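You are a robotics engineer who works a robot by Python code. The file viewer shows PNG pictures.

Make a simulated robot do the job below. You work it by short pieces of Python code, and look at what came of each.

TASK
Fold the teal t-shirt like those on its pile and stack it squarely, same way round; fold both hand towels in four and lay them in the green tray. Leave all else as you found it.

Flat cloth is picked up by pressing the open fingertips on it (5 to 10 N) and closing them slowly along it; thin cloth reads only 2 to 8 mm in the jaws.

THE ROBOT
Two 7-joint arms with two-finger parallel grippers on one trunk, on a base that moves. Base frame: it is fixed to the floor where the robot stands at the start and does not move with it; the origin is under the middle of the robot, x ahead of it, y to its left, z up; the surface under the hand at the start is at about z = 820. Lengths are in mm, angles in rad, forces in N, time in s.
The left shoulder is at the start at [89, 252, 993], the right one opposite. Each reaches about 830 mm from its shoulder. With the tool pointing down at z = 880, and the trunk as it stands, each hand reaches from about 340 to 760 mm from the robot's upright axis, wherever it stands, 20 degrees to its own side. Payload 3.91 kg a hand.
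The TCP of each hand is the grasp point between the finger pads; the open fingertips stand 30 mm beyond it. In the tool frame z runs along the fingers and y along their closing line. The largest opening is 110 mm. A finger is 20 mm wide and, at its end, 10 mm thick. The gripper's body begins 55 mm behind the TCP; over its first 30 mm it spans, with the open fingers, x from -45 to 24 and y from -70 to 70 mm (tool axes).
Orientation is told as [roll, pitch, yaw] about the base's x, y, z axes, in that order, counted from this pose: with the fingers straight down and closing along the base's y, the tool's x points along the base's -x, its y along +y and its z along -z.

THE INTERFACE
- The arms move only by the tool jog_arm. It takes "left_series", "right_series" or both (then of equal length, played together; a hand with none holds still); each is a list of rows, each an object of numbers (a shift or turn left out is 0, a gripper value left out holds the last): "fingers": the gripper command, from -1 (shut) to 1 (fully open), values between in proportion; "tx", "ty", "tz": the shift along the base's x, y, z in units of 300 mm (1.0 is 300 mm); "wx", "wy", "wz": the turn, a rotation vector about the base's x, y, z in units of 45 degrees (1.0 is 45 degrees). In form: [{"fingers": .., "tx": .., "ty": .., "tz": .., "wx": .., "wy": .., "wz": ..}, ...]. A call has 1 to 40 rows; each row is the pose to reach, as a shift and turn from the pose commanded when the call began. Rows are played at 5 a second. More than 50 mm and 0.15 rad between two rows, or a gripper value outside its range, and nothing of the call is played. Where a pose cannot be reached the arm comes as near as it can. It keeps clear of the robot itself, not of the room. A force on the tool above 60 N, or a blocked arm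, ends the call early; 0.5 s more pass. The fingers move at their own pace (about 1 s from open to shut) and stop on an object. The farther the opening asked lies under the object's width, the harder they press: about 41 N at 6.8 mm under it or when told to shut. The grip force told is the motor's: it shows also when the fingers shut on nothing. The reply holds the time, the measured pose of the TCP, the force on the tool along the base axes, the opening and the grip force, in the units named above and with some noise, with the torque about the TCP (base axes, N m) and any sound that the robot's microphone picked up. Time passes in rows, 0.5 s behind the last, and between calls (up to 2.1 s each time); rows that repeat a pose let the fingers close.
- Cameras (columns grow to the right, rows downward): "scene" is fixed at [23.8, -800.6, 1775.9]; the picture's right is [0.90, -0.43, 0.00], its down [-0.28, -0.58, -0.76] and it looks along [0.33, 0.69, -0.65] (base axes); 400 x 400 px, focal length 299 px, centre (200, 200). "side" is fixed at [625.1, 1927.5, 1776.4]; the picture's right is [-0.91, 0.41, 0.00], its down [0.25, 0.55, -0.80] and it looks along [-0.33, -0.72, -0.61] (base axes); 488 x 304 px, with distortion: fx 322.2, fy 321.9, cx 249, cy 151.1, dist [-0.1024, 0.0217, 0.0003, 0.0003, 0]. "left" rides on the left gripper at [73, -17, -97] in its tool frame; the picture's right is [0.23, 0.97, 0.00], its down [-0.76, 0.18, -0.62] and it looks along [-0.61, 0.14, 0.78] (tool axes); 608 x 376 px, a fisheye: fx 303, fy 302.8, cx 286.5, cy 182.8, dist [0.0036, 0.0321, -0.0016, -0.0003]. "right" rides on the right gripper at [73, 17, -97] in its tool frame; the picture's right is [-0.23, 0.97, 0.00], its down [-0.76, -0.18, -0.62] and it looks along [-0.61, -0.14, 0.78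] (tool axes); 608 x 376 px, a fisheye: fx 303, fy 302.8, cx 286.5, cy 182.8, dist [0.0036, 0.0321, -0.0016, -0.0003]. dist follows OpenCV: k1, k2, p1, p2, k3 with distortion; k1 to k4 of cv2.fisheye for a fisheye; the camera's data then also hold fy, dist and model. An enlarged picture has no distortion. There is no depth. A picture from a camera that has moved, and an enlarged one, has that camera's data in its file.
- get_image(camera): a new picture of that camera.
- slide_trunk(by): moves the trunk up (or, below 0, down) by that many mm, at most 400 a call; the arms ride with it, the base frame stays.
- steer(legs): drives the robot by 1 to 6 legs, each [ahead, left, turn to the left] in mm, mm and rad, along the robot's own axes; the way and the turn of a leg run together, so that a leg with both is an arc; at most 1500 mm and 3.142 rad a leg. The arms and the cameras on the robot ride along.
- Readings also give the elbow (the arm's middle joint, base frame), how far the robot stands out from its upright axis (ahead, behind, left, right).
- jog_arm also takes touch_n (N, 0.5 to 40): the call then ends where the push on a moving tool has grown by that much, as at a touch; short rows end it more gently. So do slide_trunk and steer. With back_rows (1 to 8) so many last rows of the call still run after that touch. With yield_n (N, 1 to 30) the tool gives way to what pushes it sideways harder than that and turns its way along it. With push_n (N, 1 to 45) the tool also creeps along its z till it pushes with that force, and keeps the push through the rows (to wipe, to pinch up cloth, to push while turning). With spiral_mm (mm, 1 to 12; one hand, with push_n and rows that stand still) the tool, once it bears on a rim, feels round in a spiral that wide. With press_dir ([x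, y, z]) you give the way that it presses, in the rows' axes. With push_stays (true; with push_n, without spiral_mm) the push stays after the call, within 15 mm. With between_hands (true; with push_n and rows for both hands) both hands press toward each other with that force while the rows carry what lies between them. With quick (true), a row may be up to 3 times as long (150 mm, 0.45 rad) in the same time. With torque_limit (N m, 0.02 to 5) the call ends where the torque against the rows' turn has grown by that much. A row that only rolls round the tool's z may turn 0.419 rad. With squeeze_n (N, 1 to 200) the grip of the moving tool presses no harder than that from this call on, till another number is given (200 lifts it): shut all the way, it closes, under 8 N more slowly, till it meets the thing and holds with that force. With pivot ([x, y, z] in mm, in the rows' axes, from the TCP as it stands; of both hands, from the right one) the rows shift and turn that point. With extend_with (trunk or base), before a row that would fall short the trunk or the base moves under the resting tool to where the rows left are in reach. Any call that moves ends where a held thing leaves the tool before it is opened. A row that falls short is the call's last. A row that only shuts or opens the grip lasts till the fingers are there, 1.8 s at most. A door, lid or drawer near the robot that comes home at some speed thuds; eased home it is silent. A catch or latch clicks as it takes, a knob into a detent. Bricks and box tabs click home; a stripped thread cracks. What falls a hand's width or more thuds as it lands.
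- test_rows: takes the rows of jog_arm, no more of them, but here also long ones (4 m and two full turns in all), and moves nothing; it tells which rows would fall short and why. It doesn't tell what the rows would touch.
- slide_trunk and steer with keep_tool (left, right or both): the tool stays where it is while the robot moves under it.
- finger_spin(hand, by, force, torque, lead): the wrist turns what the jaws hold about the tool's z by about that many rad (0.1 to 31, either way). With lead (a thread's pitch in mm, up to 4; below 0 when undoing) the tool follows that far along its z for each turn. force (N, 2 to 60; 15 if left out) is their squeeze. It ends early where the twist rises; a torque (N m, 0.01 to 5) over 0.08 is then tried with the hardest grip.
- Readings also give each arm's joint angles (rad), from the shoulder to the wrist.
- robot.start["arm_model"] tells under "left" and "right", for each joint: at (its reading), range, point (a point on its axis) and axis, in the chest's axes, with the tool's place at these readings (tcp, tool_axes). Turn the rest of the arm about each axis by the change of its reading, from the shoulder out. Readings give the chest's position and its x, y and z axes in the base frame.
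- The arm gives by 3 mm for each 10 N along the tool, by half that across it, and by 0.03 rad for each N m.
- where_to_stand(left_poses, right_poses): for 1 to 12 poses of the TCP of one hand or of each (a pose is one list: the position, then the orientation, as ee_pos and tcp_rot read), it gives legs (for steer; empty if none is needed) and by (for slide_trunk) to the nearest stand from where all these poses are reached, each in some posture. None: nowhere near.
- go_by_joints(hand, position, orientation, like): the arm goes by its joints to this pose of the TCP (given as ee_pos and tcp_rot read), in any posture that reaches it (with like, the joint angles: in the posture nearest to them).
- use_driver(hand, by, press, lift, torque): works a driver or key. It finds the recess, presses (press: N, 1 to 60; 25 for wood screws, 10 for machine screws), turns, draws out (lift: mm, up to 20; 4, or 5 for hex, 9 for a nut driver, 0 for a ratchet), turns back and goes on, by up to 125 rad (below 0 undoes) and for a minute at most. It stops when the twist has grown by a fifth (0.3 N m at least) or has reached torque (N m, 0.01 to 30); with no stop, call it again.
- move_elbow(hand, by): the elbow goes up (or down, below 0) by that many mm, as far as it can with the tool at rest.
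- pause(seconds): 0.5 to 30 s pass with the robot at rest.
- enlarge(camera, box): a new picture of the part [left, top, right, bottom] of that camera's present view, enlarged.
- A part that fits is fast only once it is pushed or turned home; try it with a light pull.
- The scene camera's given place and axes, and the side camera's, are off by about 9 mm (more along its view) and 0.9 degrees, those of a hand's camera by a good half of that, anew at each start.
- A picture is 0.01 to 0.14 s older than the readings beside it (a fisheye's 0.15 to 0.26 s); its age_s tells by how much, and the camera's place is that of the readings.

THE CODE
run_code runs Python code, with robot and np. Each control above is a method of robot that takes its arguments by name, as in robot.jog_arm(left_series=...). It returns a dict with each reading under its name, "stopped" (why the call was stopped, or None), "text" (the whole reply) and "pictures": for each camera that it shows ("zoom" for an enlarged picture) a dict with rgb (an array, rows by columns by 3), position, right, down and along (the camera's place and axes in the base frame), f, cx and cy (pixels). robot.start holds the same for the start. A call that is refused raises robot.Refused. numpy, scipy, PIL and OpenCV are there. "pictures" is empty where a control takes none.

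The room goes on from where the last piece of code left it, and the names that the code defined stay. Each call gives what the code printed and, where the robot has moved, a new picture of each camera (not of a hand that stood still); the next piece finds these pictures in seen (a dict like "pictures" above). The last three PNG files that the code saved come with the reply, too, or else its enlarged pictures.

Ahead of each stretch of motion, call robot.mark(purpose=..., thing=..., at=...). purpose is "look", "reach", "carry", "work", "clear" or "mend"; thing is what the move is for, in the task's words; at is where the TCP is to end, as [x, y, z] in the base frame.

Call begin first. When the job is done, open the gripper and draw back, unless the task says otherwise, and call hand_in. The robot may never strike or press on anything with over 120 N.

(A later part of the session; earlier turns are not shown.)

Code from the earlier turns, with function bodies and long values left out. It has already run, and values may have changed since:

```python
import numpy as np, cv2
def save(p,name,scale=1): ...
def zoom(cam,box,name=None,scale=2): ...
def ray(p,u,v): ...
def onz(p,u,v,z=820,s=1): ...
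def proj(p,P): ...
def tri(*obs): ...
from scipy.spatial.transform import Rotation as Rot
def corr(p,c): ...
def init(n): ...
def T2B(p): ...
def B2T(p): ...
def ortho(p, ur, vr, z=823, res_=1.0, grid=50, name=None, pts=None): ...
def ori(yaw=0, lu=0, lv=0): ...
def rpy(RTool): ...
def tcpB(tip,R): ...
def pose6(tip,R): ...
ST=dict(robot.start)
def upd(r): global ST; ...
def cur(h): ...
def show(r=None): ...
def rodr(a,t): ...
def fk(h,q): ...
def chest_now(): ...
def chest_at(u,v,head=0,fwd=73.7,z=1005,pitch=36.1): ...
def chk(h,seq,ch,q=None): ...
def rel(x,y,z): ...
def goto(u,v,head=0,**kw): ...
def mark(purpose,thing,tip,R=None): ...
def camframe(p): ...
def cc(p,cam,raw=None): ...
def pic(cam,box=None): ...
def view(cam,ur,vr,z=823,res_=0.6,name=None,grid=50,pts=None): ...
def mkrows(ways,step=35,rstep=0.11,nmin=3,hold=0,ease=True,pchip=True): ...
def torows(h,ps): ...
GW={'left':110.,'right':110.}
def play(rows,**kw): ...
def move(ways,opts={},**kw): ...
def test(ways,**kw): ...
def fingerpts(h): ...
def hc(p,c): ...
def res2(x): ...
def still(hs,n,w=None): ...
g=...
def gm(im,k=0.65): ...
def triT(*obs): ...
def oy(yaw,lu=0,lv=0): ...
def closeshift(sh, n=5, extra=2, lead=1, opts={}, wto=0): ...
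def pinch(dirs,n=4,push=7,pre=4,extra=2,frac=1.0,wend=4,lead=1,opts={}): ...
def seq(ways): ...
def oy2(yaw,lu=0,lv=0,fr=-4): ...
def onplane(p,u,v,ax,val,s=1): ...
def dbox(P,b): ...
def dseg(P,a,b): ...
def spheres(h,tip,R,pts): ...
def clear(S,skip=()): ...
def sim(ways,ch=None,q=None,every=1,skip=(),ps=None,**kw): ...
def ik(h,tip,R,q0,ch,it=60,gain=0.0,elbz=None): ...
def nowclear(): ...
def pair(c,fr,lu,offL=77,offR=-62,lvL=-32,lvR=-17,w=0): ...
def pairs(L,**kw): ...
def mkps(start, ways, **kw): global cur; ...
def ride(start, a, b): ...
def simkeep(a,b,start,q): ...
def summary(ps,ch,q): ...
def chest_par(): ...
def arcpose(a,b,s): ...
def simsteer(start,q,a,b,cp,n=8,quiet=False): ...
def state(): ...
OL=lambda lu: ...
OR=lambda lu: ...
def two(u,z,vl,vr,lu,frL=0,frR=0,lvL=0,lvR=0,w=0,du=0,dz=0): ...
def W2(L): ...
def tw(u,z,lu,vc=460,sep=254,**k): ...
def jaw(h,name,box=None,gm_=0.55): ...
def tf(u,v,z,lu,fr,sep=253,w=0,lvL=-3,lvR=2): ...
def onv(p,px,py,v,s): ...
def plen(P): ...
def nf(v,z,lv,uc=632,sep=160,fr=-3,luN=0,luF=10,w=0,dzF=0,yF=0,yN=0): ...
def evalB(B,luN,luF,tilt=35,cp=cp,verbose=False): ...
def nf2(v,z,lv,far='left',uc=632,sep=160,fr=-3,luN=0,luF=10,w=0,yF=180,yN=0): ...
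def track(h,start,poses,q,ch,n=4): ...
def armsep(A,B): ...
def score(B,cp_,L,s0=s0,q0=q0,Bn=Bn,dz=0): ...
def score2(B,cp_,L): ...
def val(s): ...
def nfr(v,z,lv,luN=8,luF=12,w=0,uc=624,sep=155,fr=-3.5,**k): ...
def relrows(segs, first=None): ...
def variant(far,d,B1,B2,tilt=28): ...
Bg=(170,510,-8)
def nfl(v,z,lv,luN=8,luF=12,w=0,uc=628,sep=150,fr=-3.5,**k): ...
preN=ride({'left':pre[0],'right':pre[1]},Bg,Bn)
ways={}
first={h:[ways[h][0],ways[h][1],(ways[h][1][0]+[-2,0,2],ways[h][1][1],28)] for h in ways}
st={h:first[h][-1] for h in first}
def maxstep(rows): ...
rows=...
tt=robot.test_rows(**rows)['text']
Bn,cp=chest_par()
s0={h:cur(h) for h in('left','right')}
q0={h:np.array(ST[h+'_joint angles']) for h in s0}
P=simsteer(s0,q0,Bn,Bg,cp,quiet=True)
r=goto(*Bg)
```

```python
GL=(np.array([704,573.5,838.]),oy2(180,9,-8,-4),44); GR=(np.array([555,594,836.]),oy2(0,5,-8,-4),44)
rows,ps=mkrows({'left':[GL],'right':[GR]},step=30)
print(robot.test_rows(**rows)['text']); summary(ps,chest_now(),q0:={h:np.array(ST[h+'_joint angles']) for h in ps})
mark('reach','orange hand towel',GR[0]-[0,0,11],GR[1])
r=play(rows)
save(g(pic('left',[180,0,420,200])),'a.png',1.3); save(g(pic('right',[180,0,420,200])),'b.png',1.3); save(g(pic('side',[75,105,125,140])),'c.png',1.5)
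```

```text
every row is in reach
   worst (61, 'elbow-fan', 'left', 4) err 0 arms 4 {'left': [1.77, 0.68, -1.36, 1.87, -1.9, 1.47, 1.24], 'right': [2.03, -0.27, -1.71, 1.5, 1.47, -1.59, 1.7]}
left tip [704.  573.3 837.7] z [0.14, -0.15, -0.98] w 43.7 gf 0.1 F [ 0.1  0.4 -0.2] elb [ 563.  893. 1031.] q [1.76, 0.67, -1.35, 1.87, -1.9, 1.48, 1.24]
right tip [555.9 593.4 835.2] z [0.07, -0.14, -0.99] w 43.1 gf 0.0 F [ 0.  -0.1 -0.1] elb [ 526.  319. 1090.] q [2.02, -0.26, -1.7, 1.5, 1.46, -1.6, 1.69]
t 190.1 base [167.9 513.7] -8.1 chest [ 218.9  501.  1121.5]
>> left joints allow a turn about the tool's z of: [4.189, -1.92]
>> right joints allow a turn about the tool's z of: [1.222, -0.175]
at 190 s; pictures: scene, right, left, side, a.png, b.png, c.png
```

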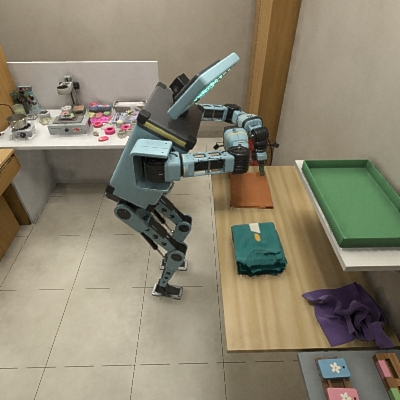

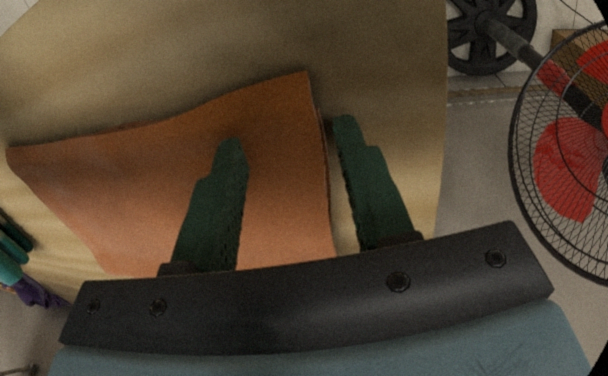

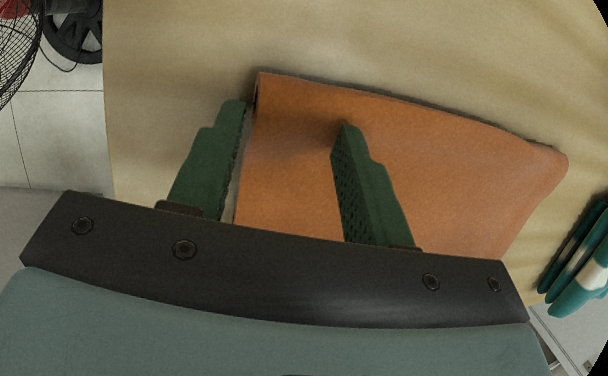

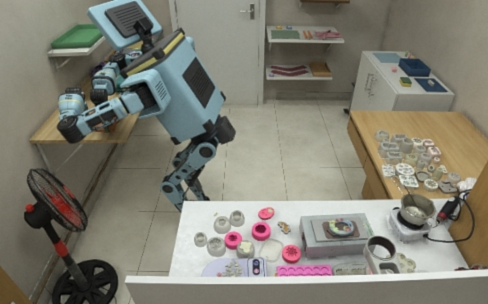

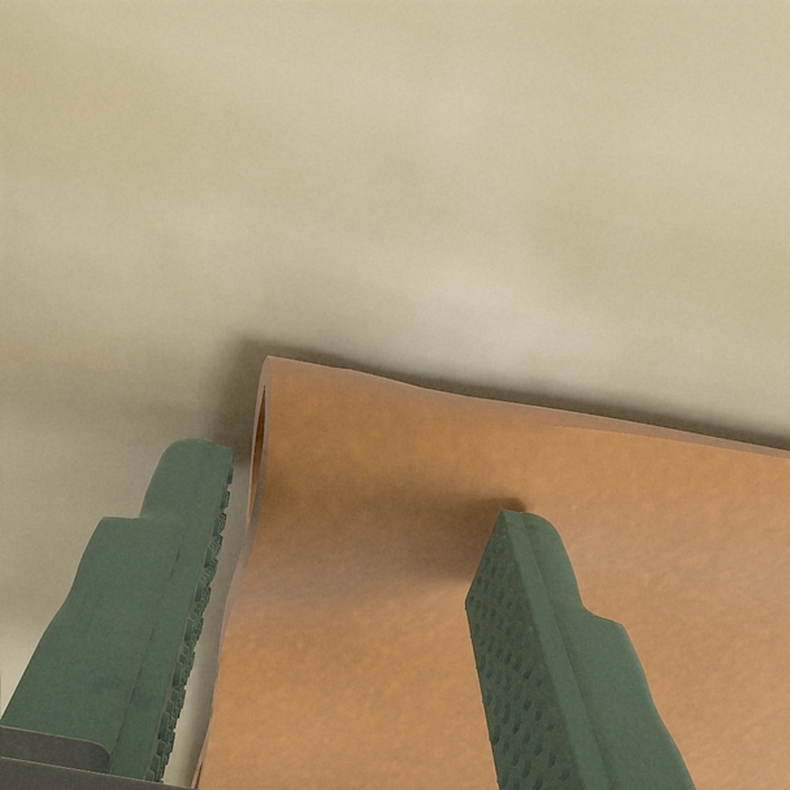

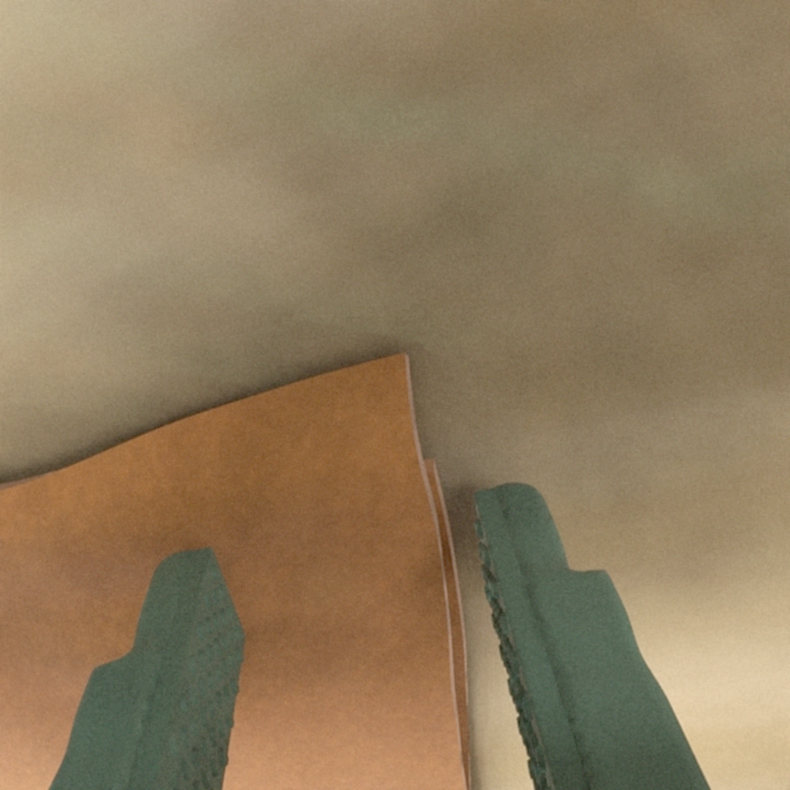

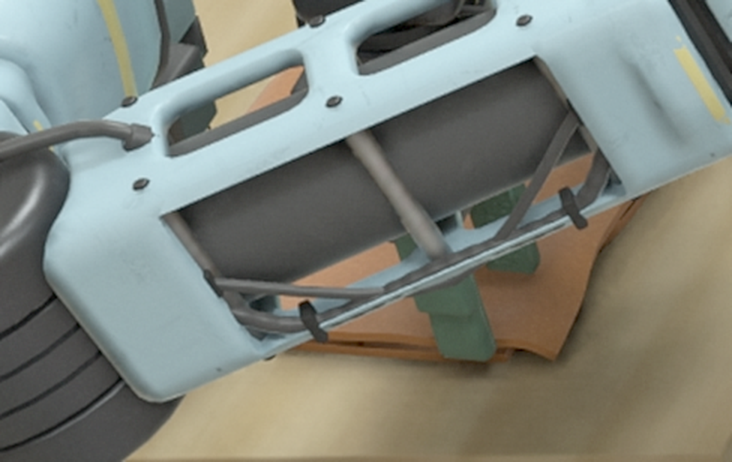

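```python
def scoop(dirs,drop=7,pre=5,n=5,push=8,wend=9,dth=4,frac=1.0,extra=0,dry=False):
    # dirs: {hand: horizontal unit vector from the outer to the inner finger}; the inner pad stays, the hand leans dth deg more
    W={}
    for h,d in dirs.items():
        t,R,_=cur(h); w0=GW[h]; d=np.array(d,float); d/=np.linalg.norm(d)
        y=R[:,1]*np.sign(R[:,1]@d); ax=np.cross(np.array([0,0,-1.]),d); ax/=np.linalg.norm(ax)
        L=[(t-[0,0,drop*min(1,(i+1)/2)],R,w0) for i in range(pre-1)]
        t1=t-[0,0,drop]; pin=t1+y*w0/2
        for i in range(1,n+2+extra):
            s=min(1,i/n); wm=w0-(w0-wend)*s*frac; Rr=rodr(ax,np.radians(dth*s)); 
            w=w0*(1-np.clip((i-1)/n,0,1))
            L.append((pin-Rr@y*wm/2,Rr@R,w))
        W[h]=L
    if dry: return W
    return play(seq(W),push_n=push,press_dir=[0,0,-1])
dv=np.array([np.sin(np.radians(-4)),-np.cos(np.radians(-4)),0])
W=scoop({'left':dv,'right':dv},dry=True)
for h in W: print([(p[0].round(1).tolist(),p[1][:,2].round(2).tolist(),round(p[2])) for p in W[h][3:]])
print(robot.test_rows(**seq(W))['text'])
```

```text
[([704.0, 573.3, 830.7], [0.14, -0.15, -0.98], 44), ([703.8, 569.8, 831.0], [0.14, -0.16, -0.98], 44), ([703.5, 566.3, 831.3], [0.14, -0.17, -0.97], 35), ([703.3, 562.8, 831.7], [0.14, -0.19, -0.97], 26), ([703.0, 559.4, 832.2], [0.14, -0.2, -0.97], 18), ([702.8, 555.9, 832.8], [0.14, -0.21, -0.97], 9), ([702.8, 555.9, 832.8], [0.14, -0.21, -0.97], 0)]
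[([555.9, 593.4, 828.2], [0.07, -0.14, -0.99], 44), ([555.7, 589.9, 828.4], [0.07, -0.16, -0.98], 44), ([555.4, 586.4, 828.8], [0.07, -0.17, -0.98], 35), ([555.2, 582.9, 829.2], [0.07, -0.19, -0.98], 26), ([555.0, 579.5, 829.7], [0.07, -0.2, -0.98], 18), ([554.7, 576.0, 830.3], [0.07, -0.21, -0.97], 9), ([554.7, 576.0, 830.3], [0.07, -0.21, -0.97], 0)]
every row is in reach
at 190 s; pictures: scene, side
```

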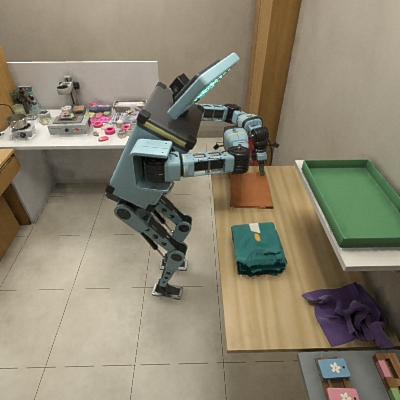

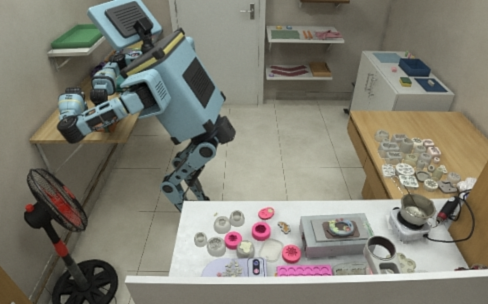

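```python
mark('reach','orange hand towel',(555,576,826),GR[1])
r=scoop({'left':dv,'right':dv},drop=9,pre=5)
save(g(pic('left',[200,30,400,230])),'a.png',1.3); save(g(pic('right',[200,30,400,230])),'b.png',1.3); save(g(pic('scene',[220,152,285,217])),'c.png',2)
```

```text
left tip [703.1 556.8 823.3] z [0.14, -0.22, -0.97] w 8.7 gf 28.9 F [-0.8  3.4  8.4] elb [ 559.  891. 1018.] q [1.71, 0.66, -1.33, 1.86, -1.92, 1.4, 1.24]
right tip [554.4 577.7 822.4] z [0.07, -0.21, -0.97] w 8.4 gf 40.9 F [1.7 1.7 7.9] elb [ 526.  320. 1084.] q [2.0, -0.26, -1.74, 1.5, 1.45, -1.64, 1.69]
t 192.5 base [168.  513.8] -8.1 chest [ 218.2  501.1 1121.6]
>> left joints allow a turn about the tool's z of: [4.189, -1.92]
>> right joints allow a turn about the tool's z of: [1.396, -1.047]
at 193 s; pictures: scene, right, left, side, a.png, b.png, c.png
```

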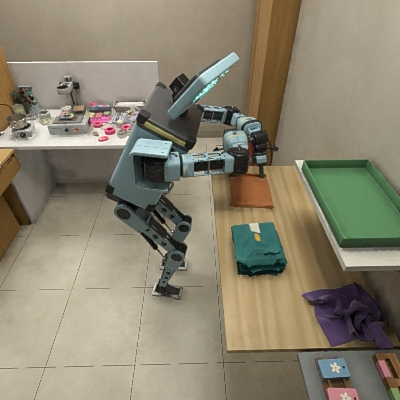

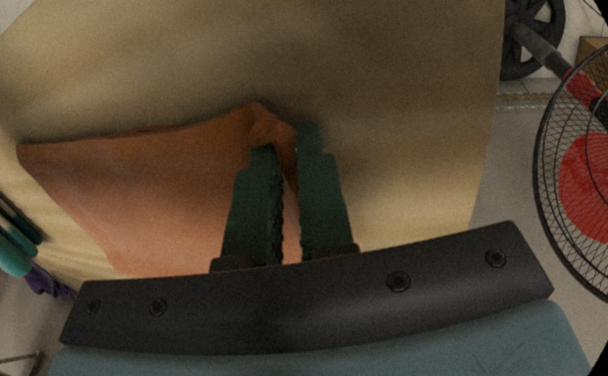

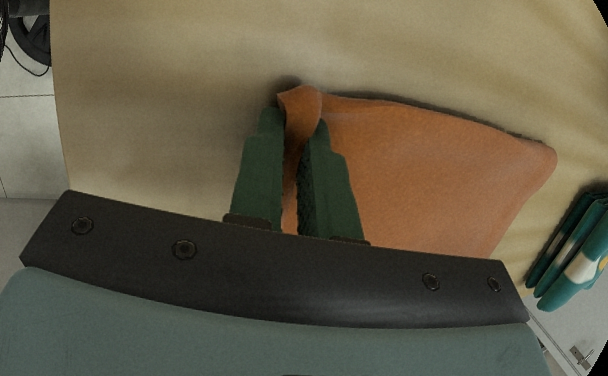

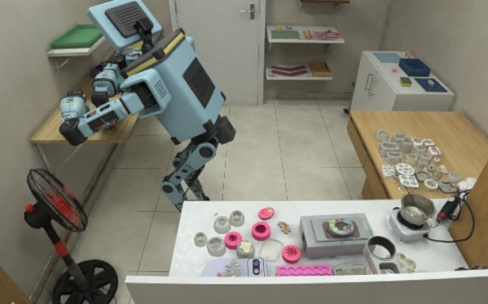

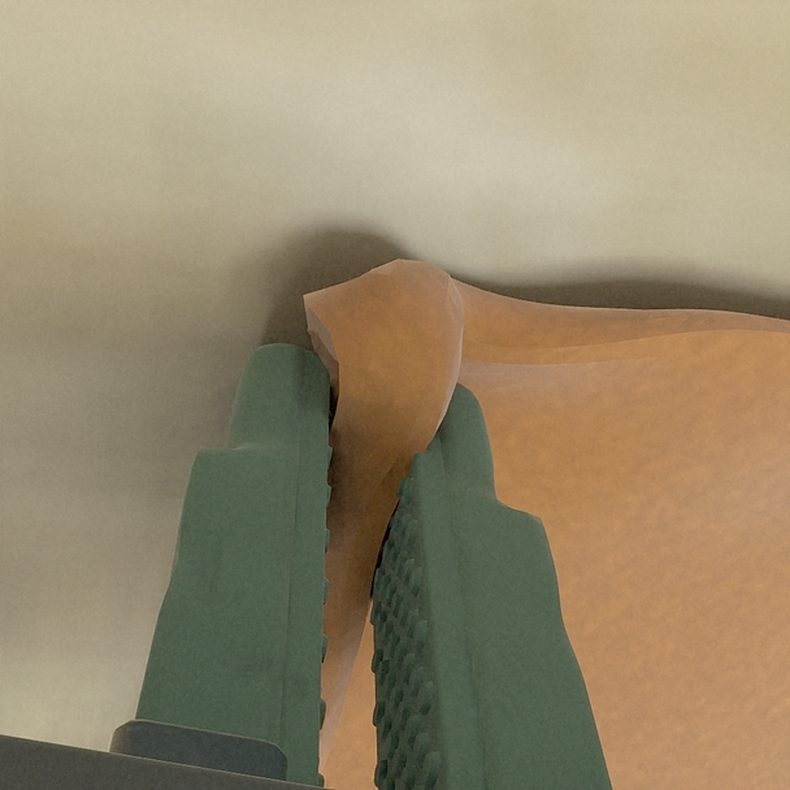

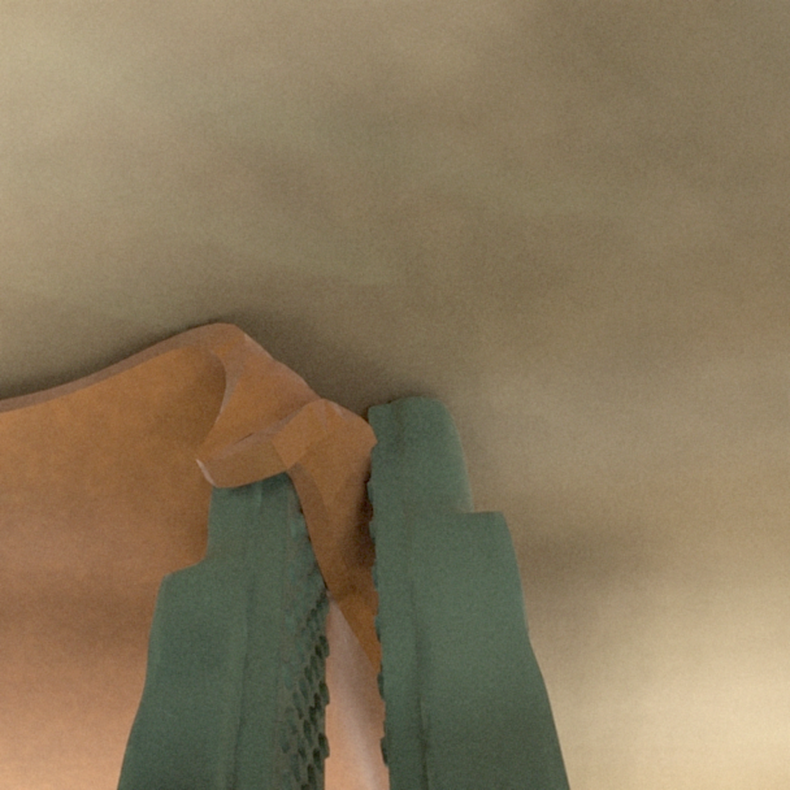

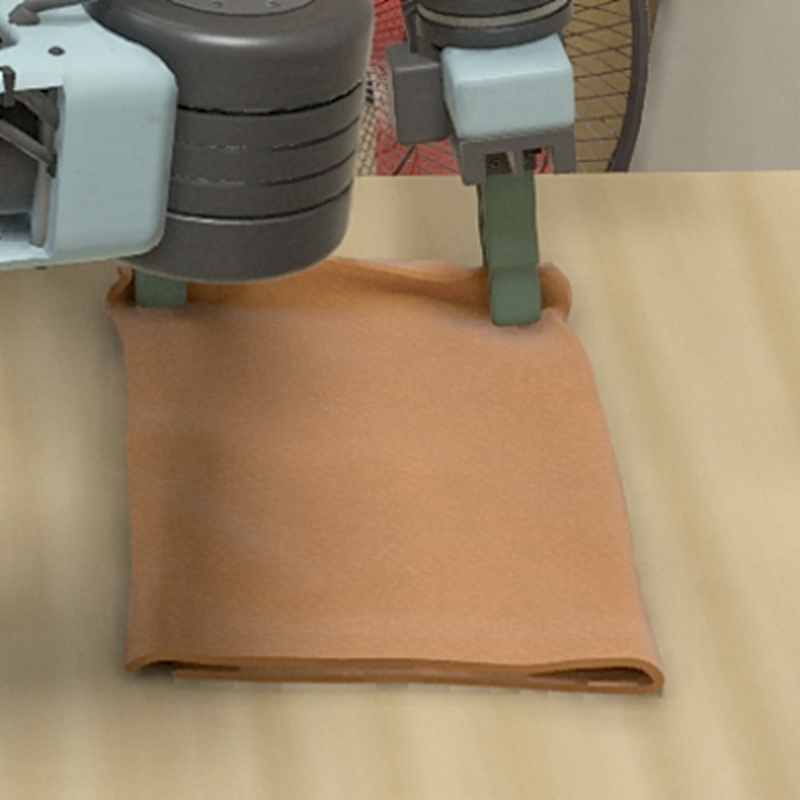

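```python
tL,RL_,_=cur('left'); tR,RR_,_=cur('right')
def fp(dv,z,lv,luN=6,luF=10,fr=-4):
    # shift of both tips by dv along the towel's width axis
    n=np.array([-np.sin(np.radians(fr)),np.cos(np.radians(fr)),0])
    return (np.array([tL[0],tL[1],z+1])+n*dv,oy2(180,luF,lv,fr),0),(np.array([tR[0],tR[1],z])+n*dv,oy2(0,luN,lv,fr),0)
Bn,cp=chest_par()
for step_,tilt in [(90,35),(100,38),(80,35)]:
    B2=(Bn[0]-step_*np.sin(np.radians(4)),Bn[1]-step_,Bn[2])
    segs=[(Bn,fp(-20,862,-5)),(Bn,fp(-58,905,6)),(B2,fp(-58-step_,905,6)),(B2,fp(-180,878,tilt-12,10,13)),(B2,fp(-208,846,tilt,10,13))]
    print(step_,tilt,robot.test_rows(**seq(relrows(segs)))['text'])
```

```text
90 35 every row is in reach
100 38 every row is in reach
80 35 every row is in reach
at 193 s; pictures: scene, side
```

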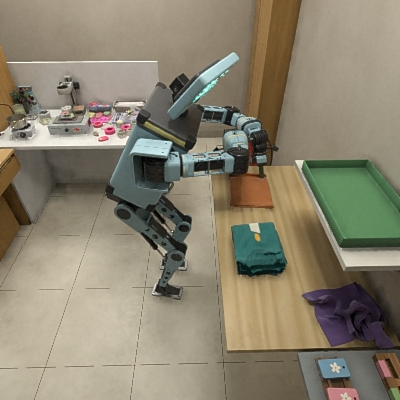

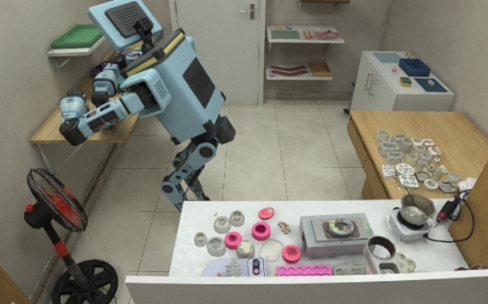

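```python
mark('work','orange hand towel',fp(-64,906,6)[1][0],fp(-64,906,6)[1][1])
r=move(W2([fp(-18,858,-6),fp(-64,906,6)]),step=22)
save(g(pic('left')),'a.png',1.3); save(g(pic('right')),'b.png',1.3); save(g(pic('side',[70,95,130,140])),'c.png',1.5)
```

```text
left tip [698.1 493.  904.4] z [0.17, 0.09, -0.98] w 7.4 gf 24.6 F [-2.3  0.4 -0.3] elb [ 604.  774. 1085.] q [1.98, 0.31, -1.43, 1.66, -1.84, 1.77, 1.38]
right tip [550.  512.7 903.4] z [0.11, 0.09, -0.99] w 7.1 gf 36.9 F [ 3.1 -0.3  0. ] elb [ 528.  184. 1113.] q [2.07, 0.14, -1.54, 1.96, 1.46, -1.52, 1.76]
t 194.4 base [168.  513.8] -8.1 chest [ 219.   501.5 1122.1]
>> left joints allow a turn about the tool's z of: [4.363, -1.745]
>> right joints allow a turn about the tool's z of: [1.222, -4.712]
at 194 s; pictures: scene, right, left, side, a.png, b.png, c.png
```

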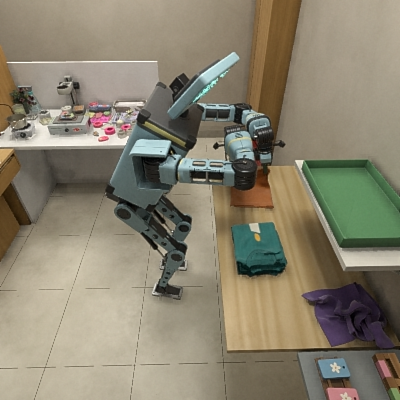

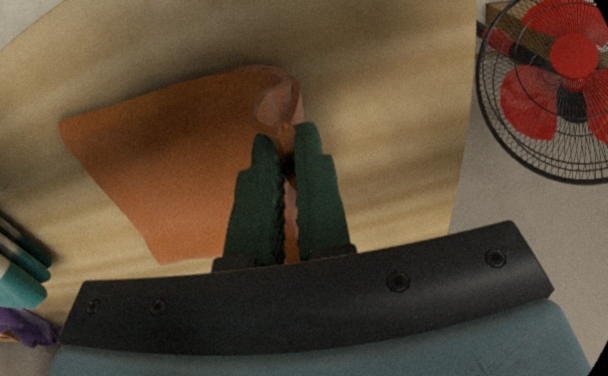

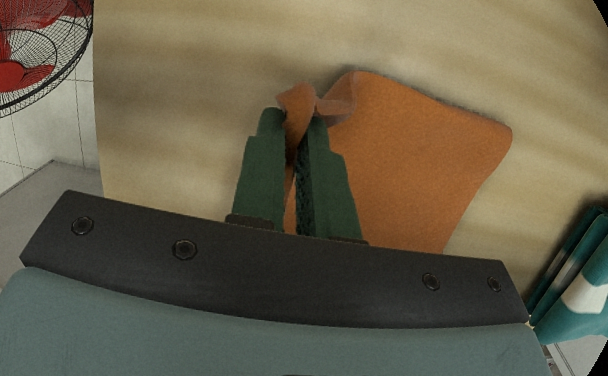

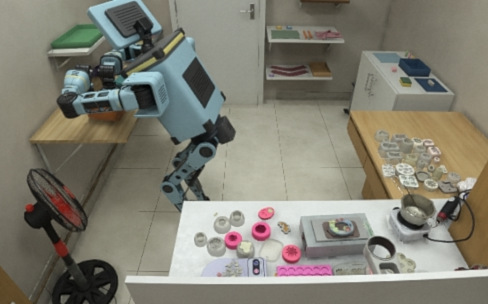

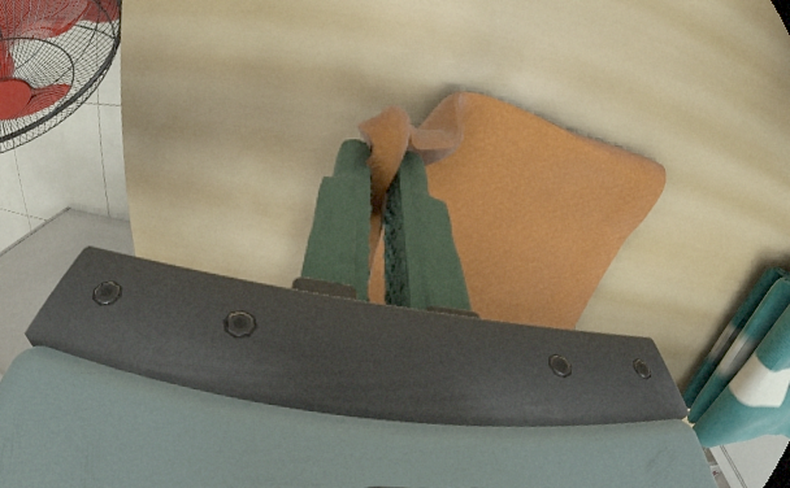

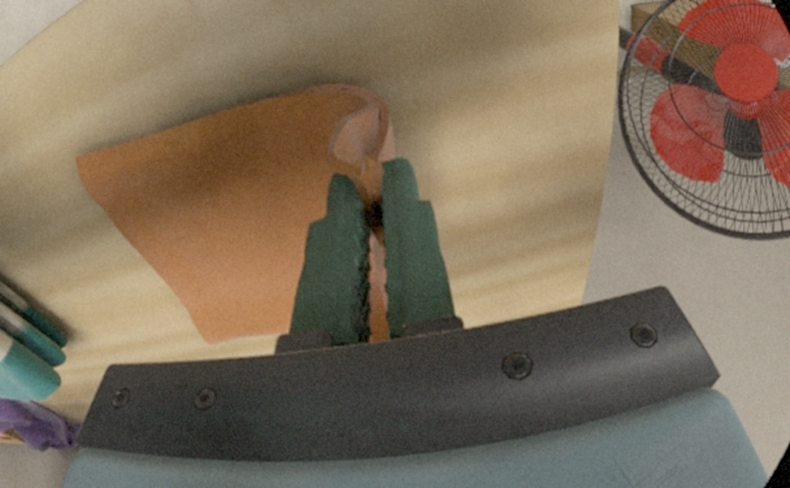

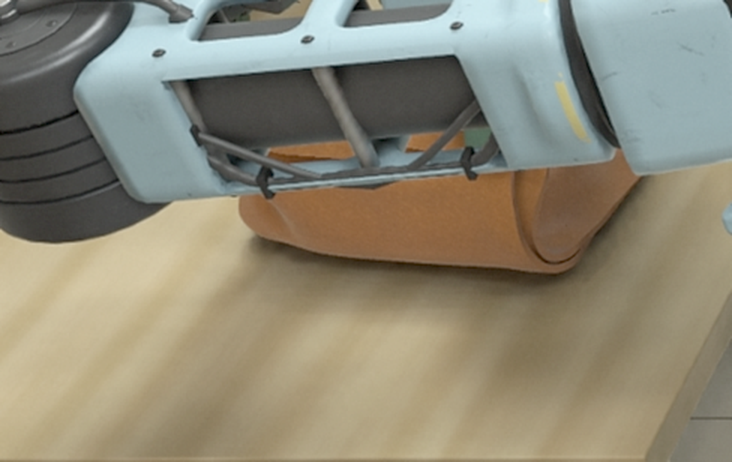

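```python
Bn,cp=chest_par(); s0={h:cur(h) for h in('left','right')}; q0={h:np.array(ST[h+'_joint angles']) for h in s0}
B2=(Bn[0]-80*np.sin(np.radians(4)),Bn[1]-80,Bn[2])
P=simsteer(s0,q0,Bn,B2,cp,quiet=True)
mark('work','orange hand towel',P['right'][0],P['right'][1])
r=goto(*B2); show(r); print(r['stopped']); nowclear()
a=view('left',(500,760),(280,520),z=828,res_=0.35,name='a.png',grid=20)
b=view('right',(490,750),(280,520),z=828,res_=0.35,name='b.png',grid=20)
save(g(pic('side',[70,90,130,135])),'c.png',1.5)
```

```text
steer worst (121, 'fore-shelf', 'left', np.float64(1.0))
leg [5.74, -79.99, -0.0]
left tip [692.4 412.4 904.1] z [0.17, 0.09, -0.98] w 7.4 gf 24.4 F [-2.7  0.4 -0.4] elb [ 598.  695. 1084.] q [1.97, 0.31, -1.42, 1.66, -1.84, 1.76, 1.38]
right tip [544.2 432.2 902.3] z [0.11, 0.09, -0.99] w 7.1 gf 37.0 F [ 3.  -0.2 -0.2] elb [ 522.  104. 1112.] q [2.07, 0.14, -1.54, 1.96, 1.45, -1.52, 1.76]
t 196.1 base [161.9 430.2] -7.9 chest [ 213.2  420.8 1122. ]
None
left clearance 117 fore-shelf
right clearance 141 elbow-shelf
at 196 s; pictures: scene, right, left, side, a.png, b.png, c.png
```

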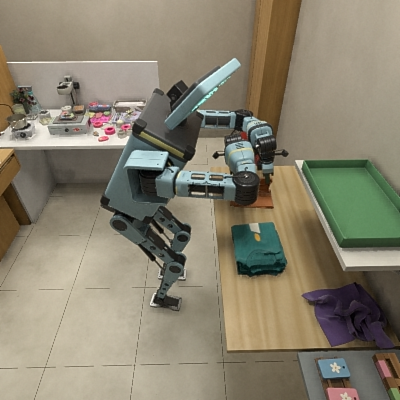

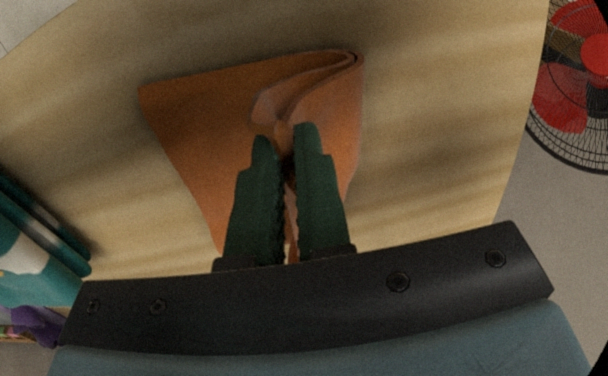

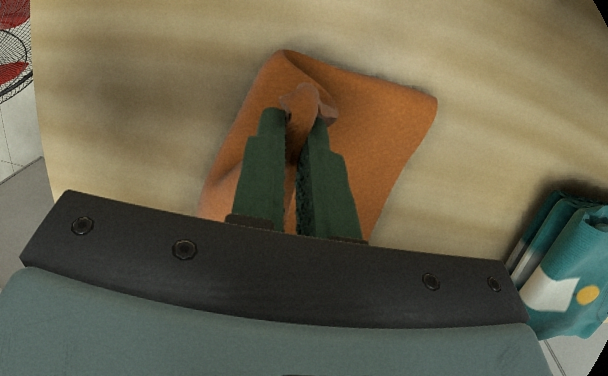

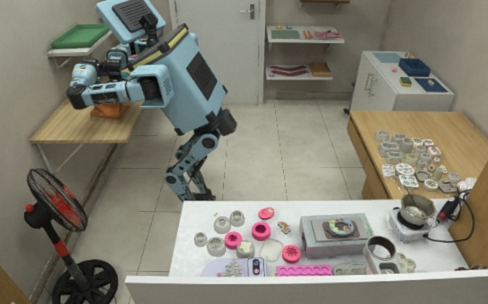

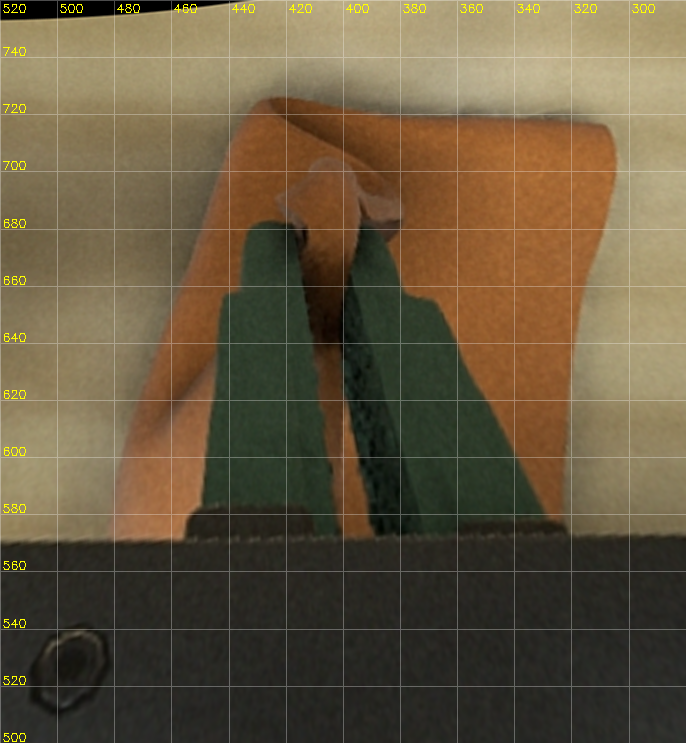

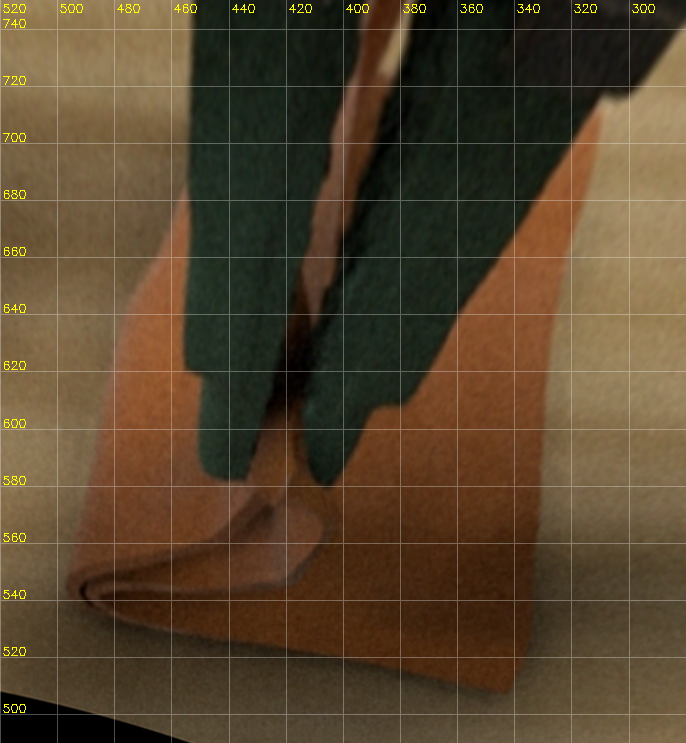

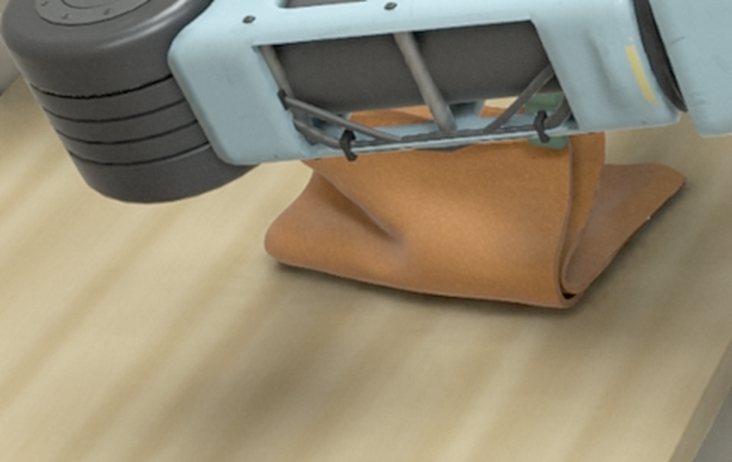

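```python
def P2(l,r_,lv,luN=8,luF=11,fr=-5,w=0): return (np.array(l,float),oy2(180,luF,lv,fr),w),(np.array(r_,float),oy2(0,luN,lv,fr),w)
LB=[P2((690,383,874),(543.5,400,886),22),P2((688,348,852),(542.5,372,848),35,9,12)]
rows,ps=mkrows(W2(LB),step=18,rstep=0.1)
print(robot.test_rows(**rows)['text']); summary(ps,chest_now(),{h:np.array(ST[h+'_joint angles']) for h in ps})
mark('work','orange hand towel',LB[-1][1][0],LB[-1][1][1])
r=play(rows)
save(g(pic('left')),'a.png',1.3); save(g(pic('right')),'b.png',1.3); save(g(pic('side',[70,90,130,135])),'c.png',1.5)
```

```text
every row is in reach
   worst (63, 'body-pile', 'left', 7) err 0 arms 2 {'left': [2.01, -0.21, -1.77, 1.1, -1.89, 1.93, 1.27], 'right': [1.75, 0.67, -1.54, 2.27, 1.11, -0.99, 1.63]}
left tip [687.9 348.1 852.3] z [0.25, 0.54, -0.8] w 7.4 gf 23.0 F [-1.4  0.9  0.2] elb [ 566.  519. 1111.] q [2.1, -0.23, -1.91, 1.1, -1.72, 1.83, 1.3]
right tip [542.6 371.7 848.4] z [0.2, 0.55, -0.81] w 6.8 gf 35.3 F [ 1.4 -0.9  0.3] elb [ 431.  -50. 1024.] q [1.75, 0.67, -1.53, 2.27, 1.11, -1.0, 1.62]
t 198.0 base [162.  430.1] -7.9 chest [ 213.3  421.  1122.1]
>> left joints allow a turn about the tool's z of: [4.189, -1.745]
>> right joints allow a turn about the tool's z of: [1.745, -3.491]
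at 198 s; pictures: scene, right, left, side, a.png, b.png, c.png
```

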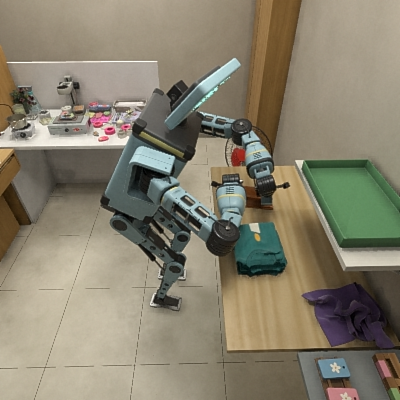

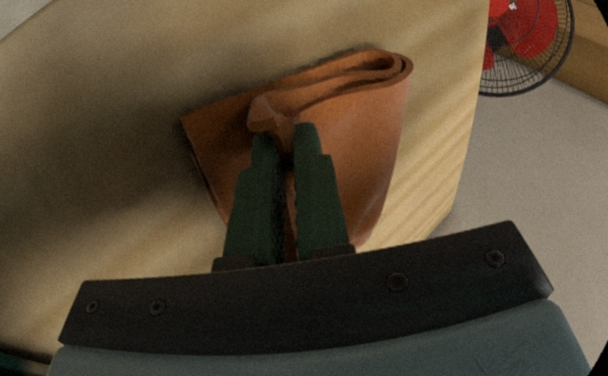

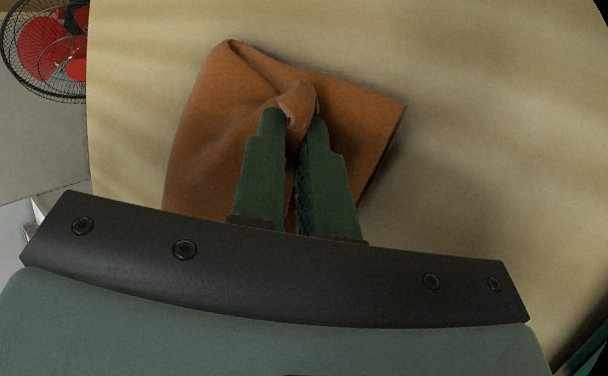

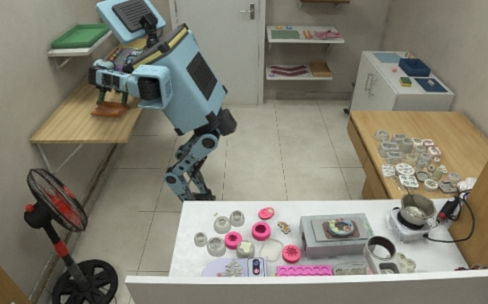

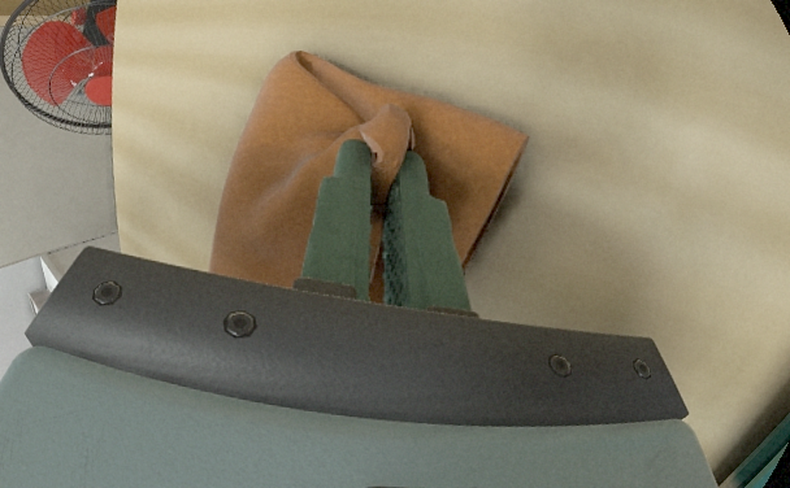

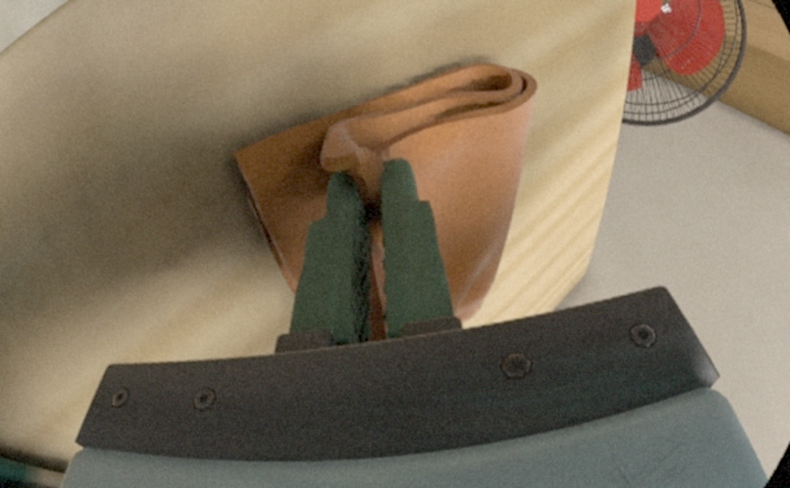

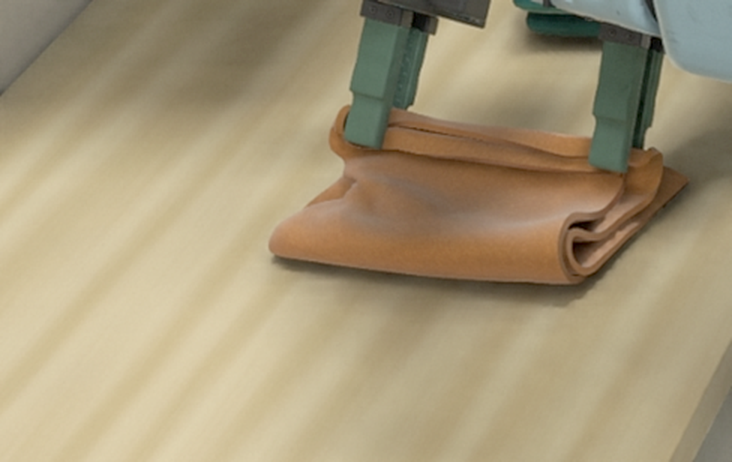

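```python
save(g(pic('side',[90,96,130,121])),'a.png',2); save(g(pic('right',[200,40,360,200]),0.5),'b.png',1.3); save(g(pic('left',[200,30,360,190]),0.55),'c.png',1.3)
```

```text
at 198 s; pictures: a.png, b.png, c.png
```

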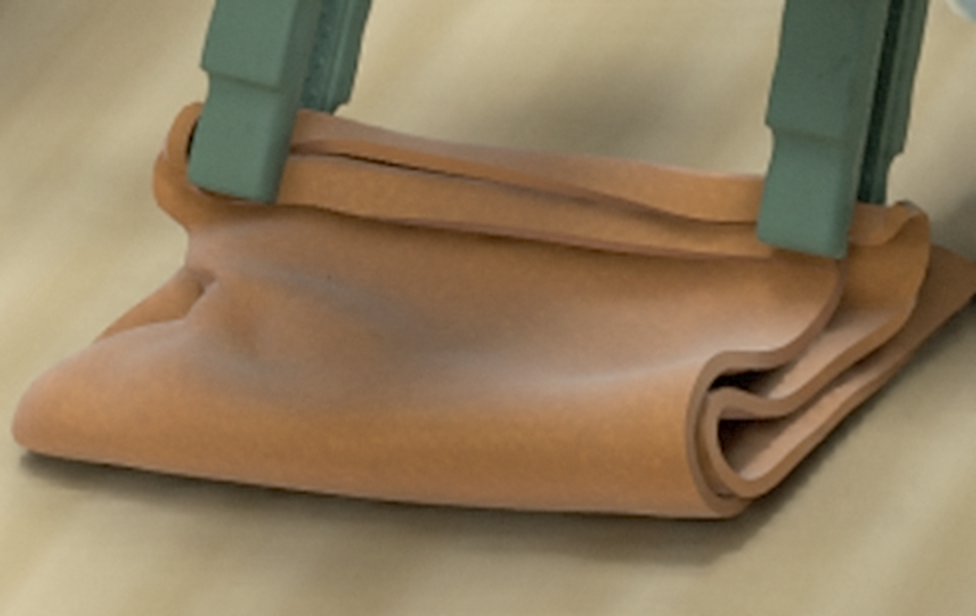

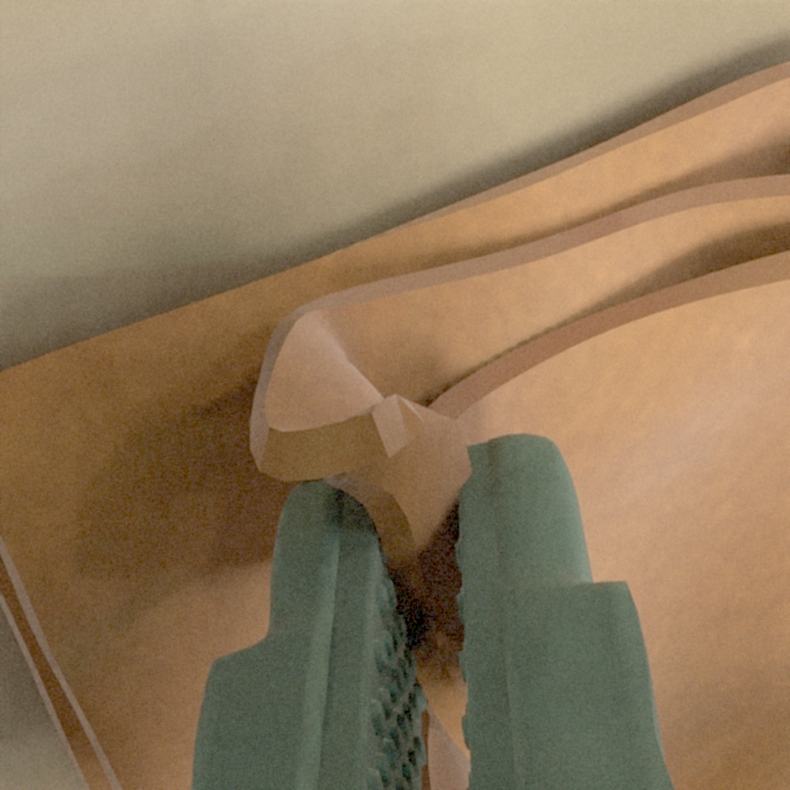

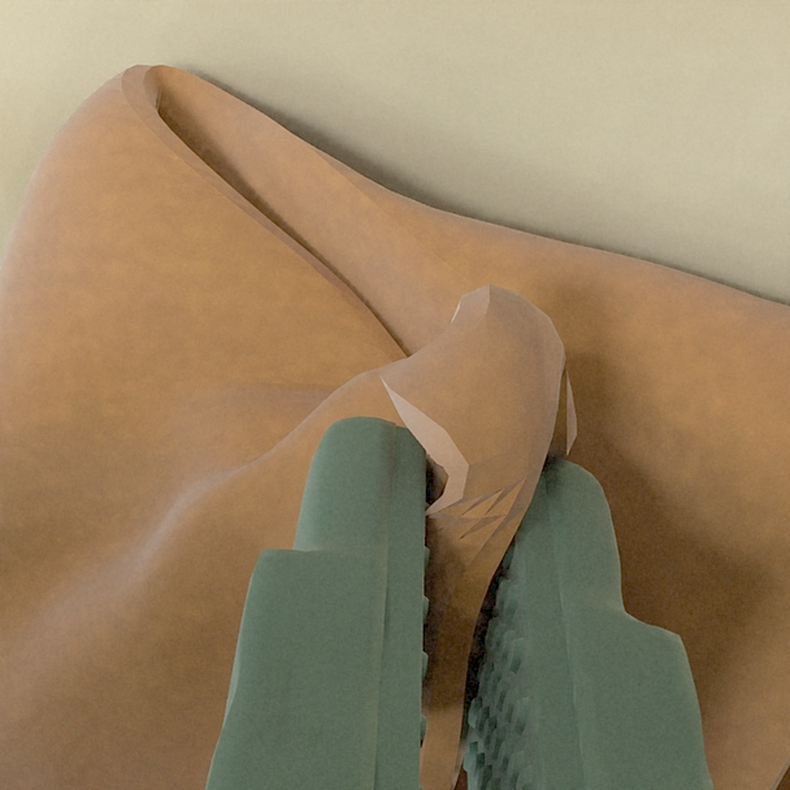

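```python
pl_=pic('left'); pr_=pic('right'); ps_=pic('side',[90,96,130,121])
print('near spine',B2T(onz(pr_,412,68,836)),'near right corner',B2T(onz(pr_,181,119,824)))
print('far spine',B2T(onz(pl_,226,41,836)),'far right corner',B2T(onz(pl_,407,104,832)))
print('side near',B2T(onz(ps_,690,450,838,2)),B2T(onz(ps_,735,518,821,2)),'far',B2T(onz(ps_,14,425,835,2)))
print(triT((pr_,412,68,1),(ps_,692,440,2)), triT((pl_,226,41,1),(ps_,14,420,2)))
```

```text
near spine [566.  492.2 836. ] near right corner [509.4 338.4 824. ]
far spine [727.5 410.8 836. ] far right corner [712.7 298.9 832. ]
side near [547.7 447.9 838. ] [539.5 452.1 821. ] far [722.1 429.7 835. ]
(array([541.7, 463.9, 853.3]), [4.0, 4.0]) (array([728.2, 417.5, 829.2]), [0.5, 0.5])
at 198 s; pictures: 565_zoom.png
```

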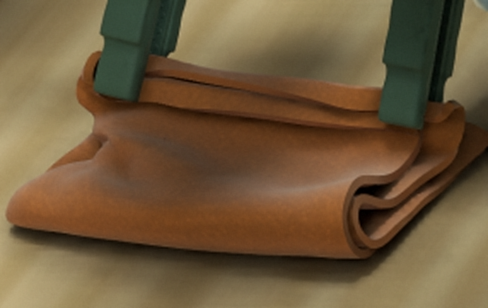

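```python
def P2(l,r_,lv,luN=8,luF=11,fr=-5,w=0): return (np.array(l,float),oy2(180,luF,lv,fr),w),(np.array(r_,float),oy2(0,luN,lv,fr),w)
Ls=[P2((688,348,855),(542.5,372,851),35,9,12,w=17),P2((688,345,860),(542.5,369,856),35,9,12,w=30),P2((688,336,863),(542.5,360,859),34,9,12,w=34),
    P2((688,322,868),(542,346,864),32,9,12,w=38),P2((688,311,878),(542,335,874),29,8,11,w=44),P2((689,309,893),(542,333,889),25,7,11,w=50),P2((690,314,905),(543,338,902),22,6,10,w=56),P2((690,320,910),(543,344,908),20,6,10,w=58)]
rows=seq(W2(Ls)); print(maxstep(rows)); tt=robot.test_rows(**rows)['text']; print(tt); summary(W2(Ls),chest_now(),{h:np.array(ST[h+'_joint angles']) for h in ps})
if 'every row' in tt:
    mark('clear','orange hand towel',Ls[-1][1][0],Ls[-1][1][1])
    r=play(rows)
    save(g(pic('side',[88,94,132,122])),'a.png',2); save(g(pic('right'),0.55),'b.png',1.3); save(g(pic('left'),0.6),'c.png',1.3)
```

```text
(np.float64(16.0), 0.072)
every row is in reach
   worst (34, 'fore-shelf', 'left', 7) err 0 arms 8 {'left': [2.19, -0.13, -1.73, 1.18, -1.65, 1.75, 1.32], 'right': [2.0, 0.59, -1.49, 2.24, 1.43, -1.3, 1.61]}
left tip [690.3 319.9 909.5] z [0.21, 0.32, -0.92] w 56.4 gf 0.0 F [ 0.6  0.1 -0.6] elb [ 577.  549. 1137.] q [2.15, -0.13, -1.69, 1.18, -1.7, 1.78, 1.31]
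right tip [542.3 344.1 907.2] z [0.13, 0.33, -0.94] w 58.6 gf 0.1 F [-0.  -0.4  0.2] elb [ 461.  -32. 1094.] q [1.99, 0.59, -1.49, 2.24, 1.43, -1.29, 1.62]
t 200.5 base [161.9 430. ] -7.9 chest [ 212.7  420.6 1123.9]
>> left joints allow a turn about the tool's z of: [4.189, -1.745]
>> right joints allow a turn about the tool's z of: [1.396, -4.538]
at 201 s; pictures: scene, right, left, side, a.png, b.png, c.png
```

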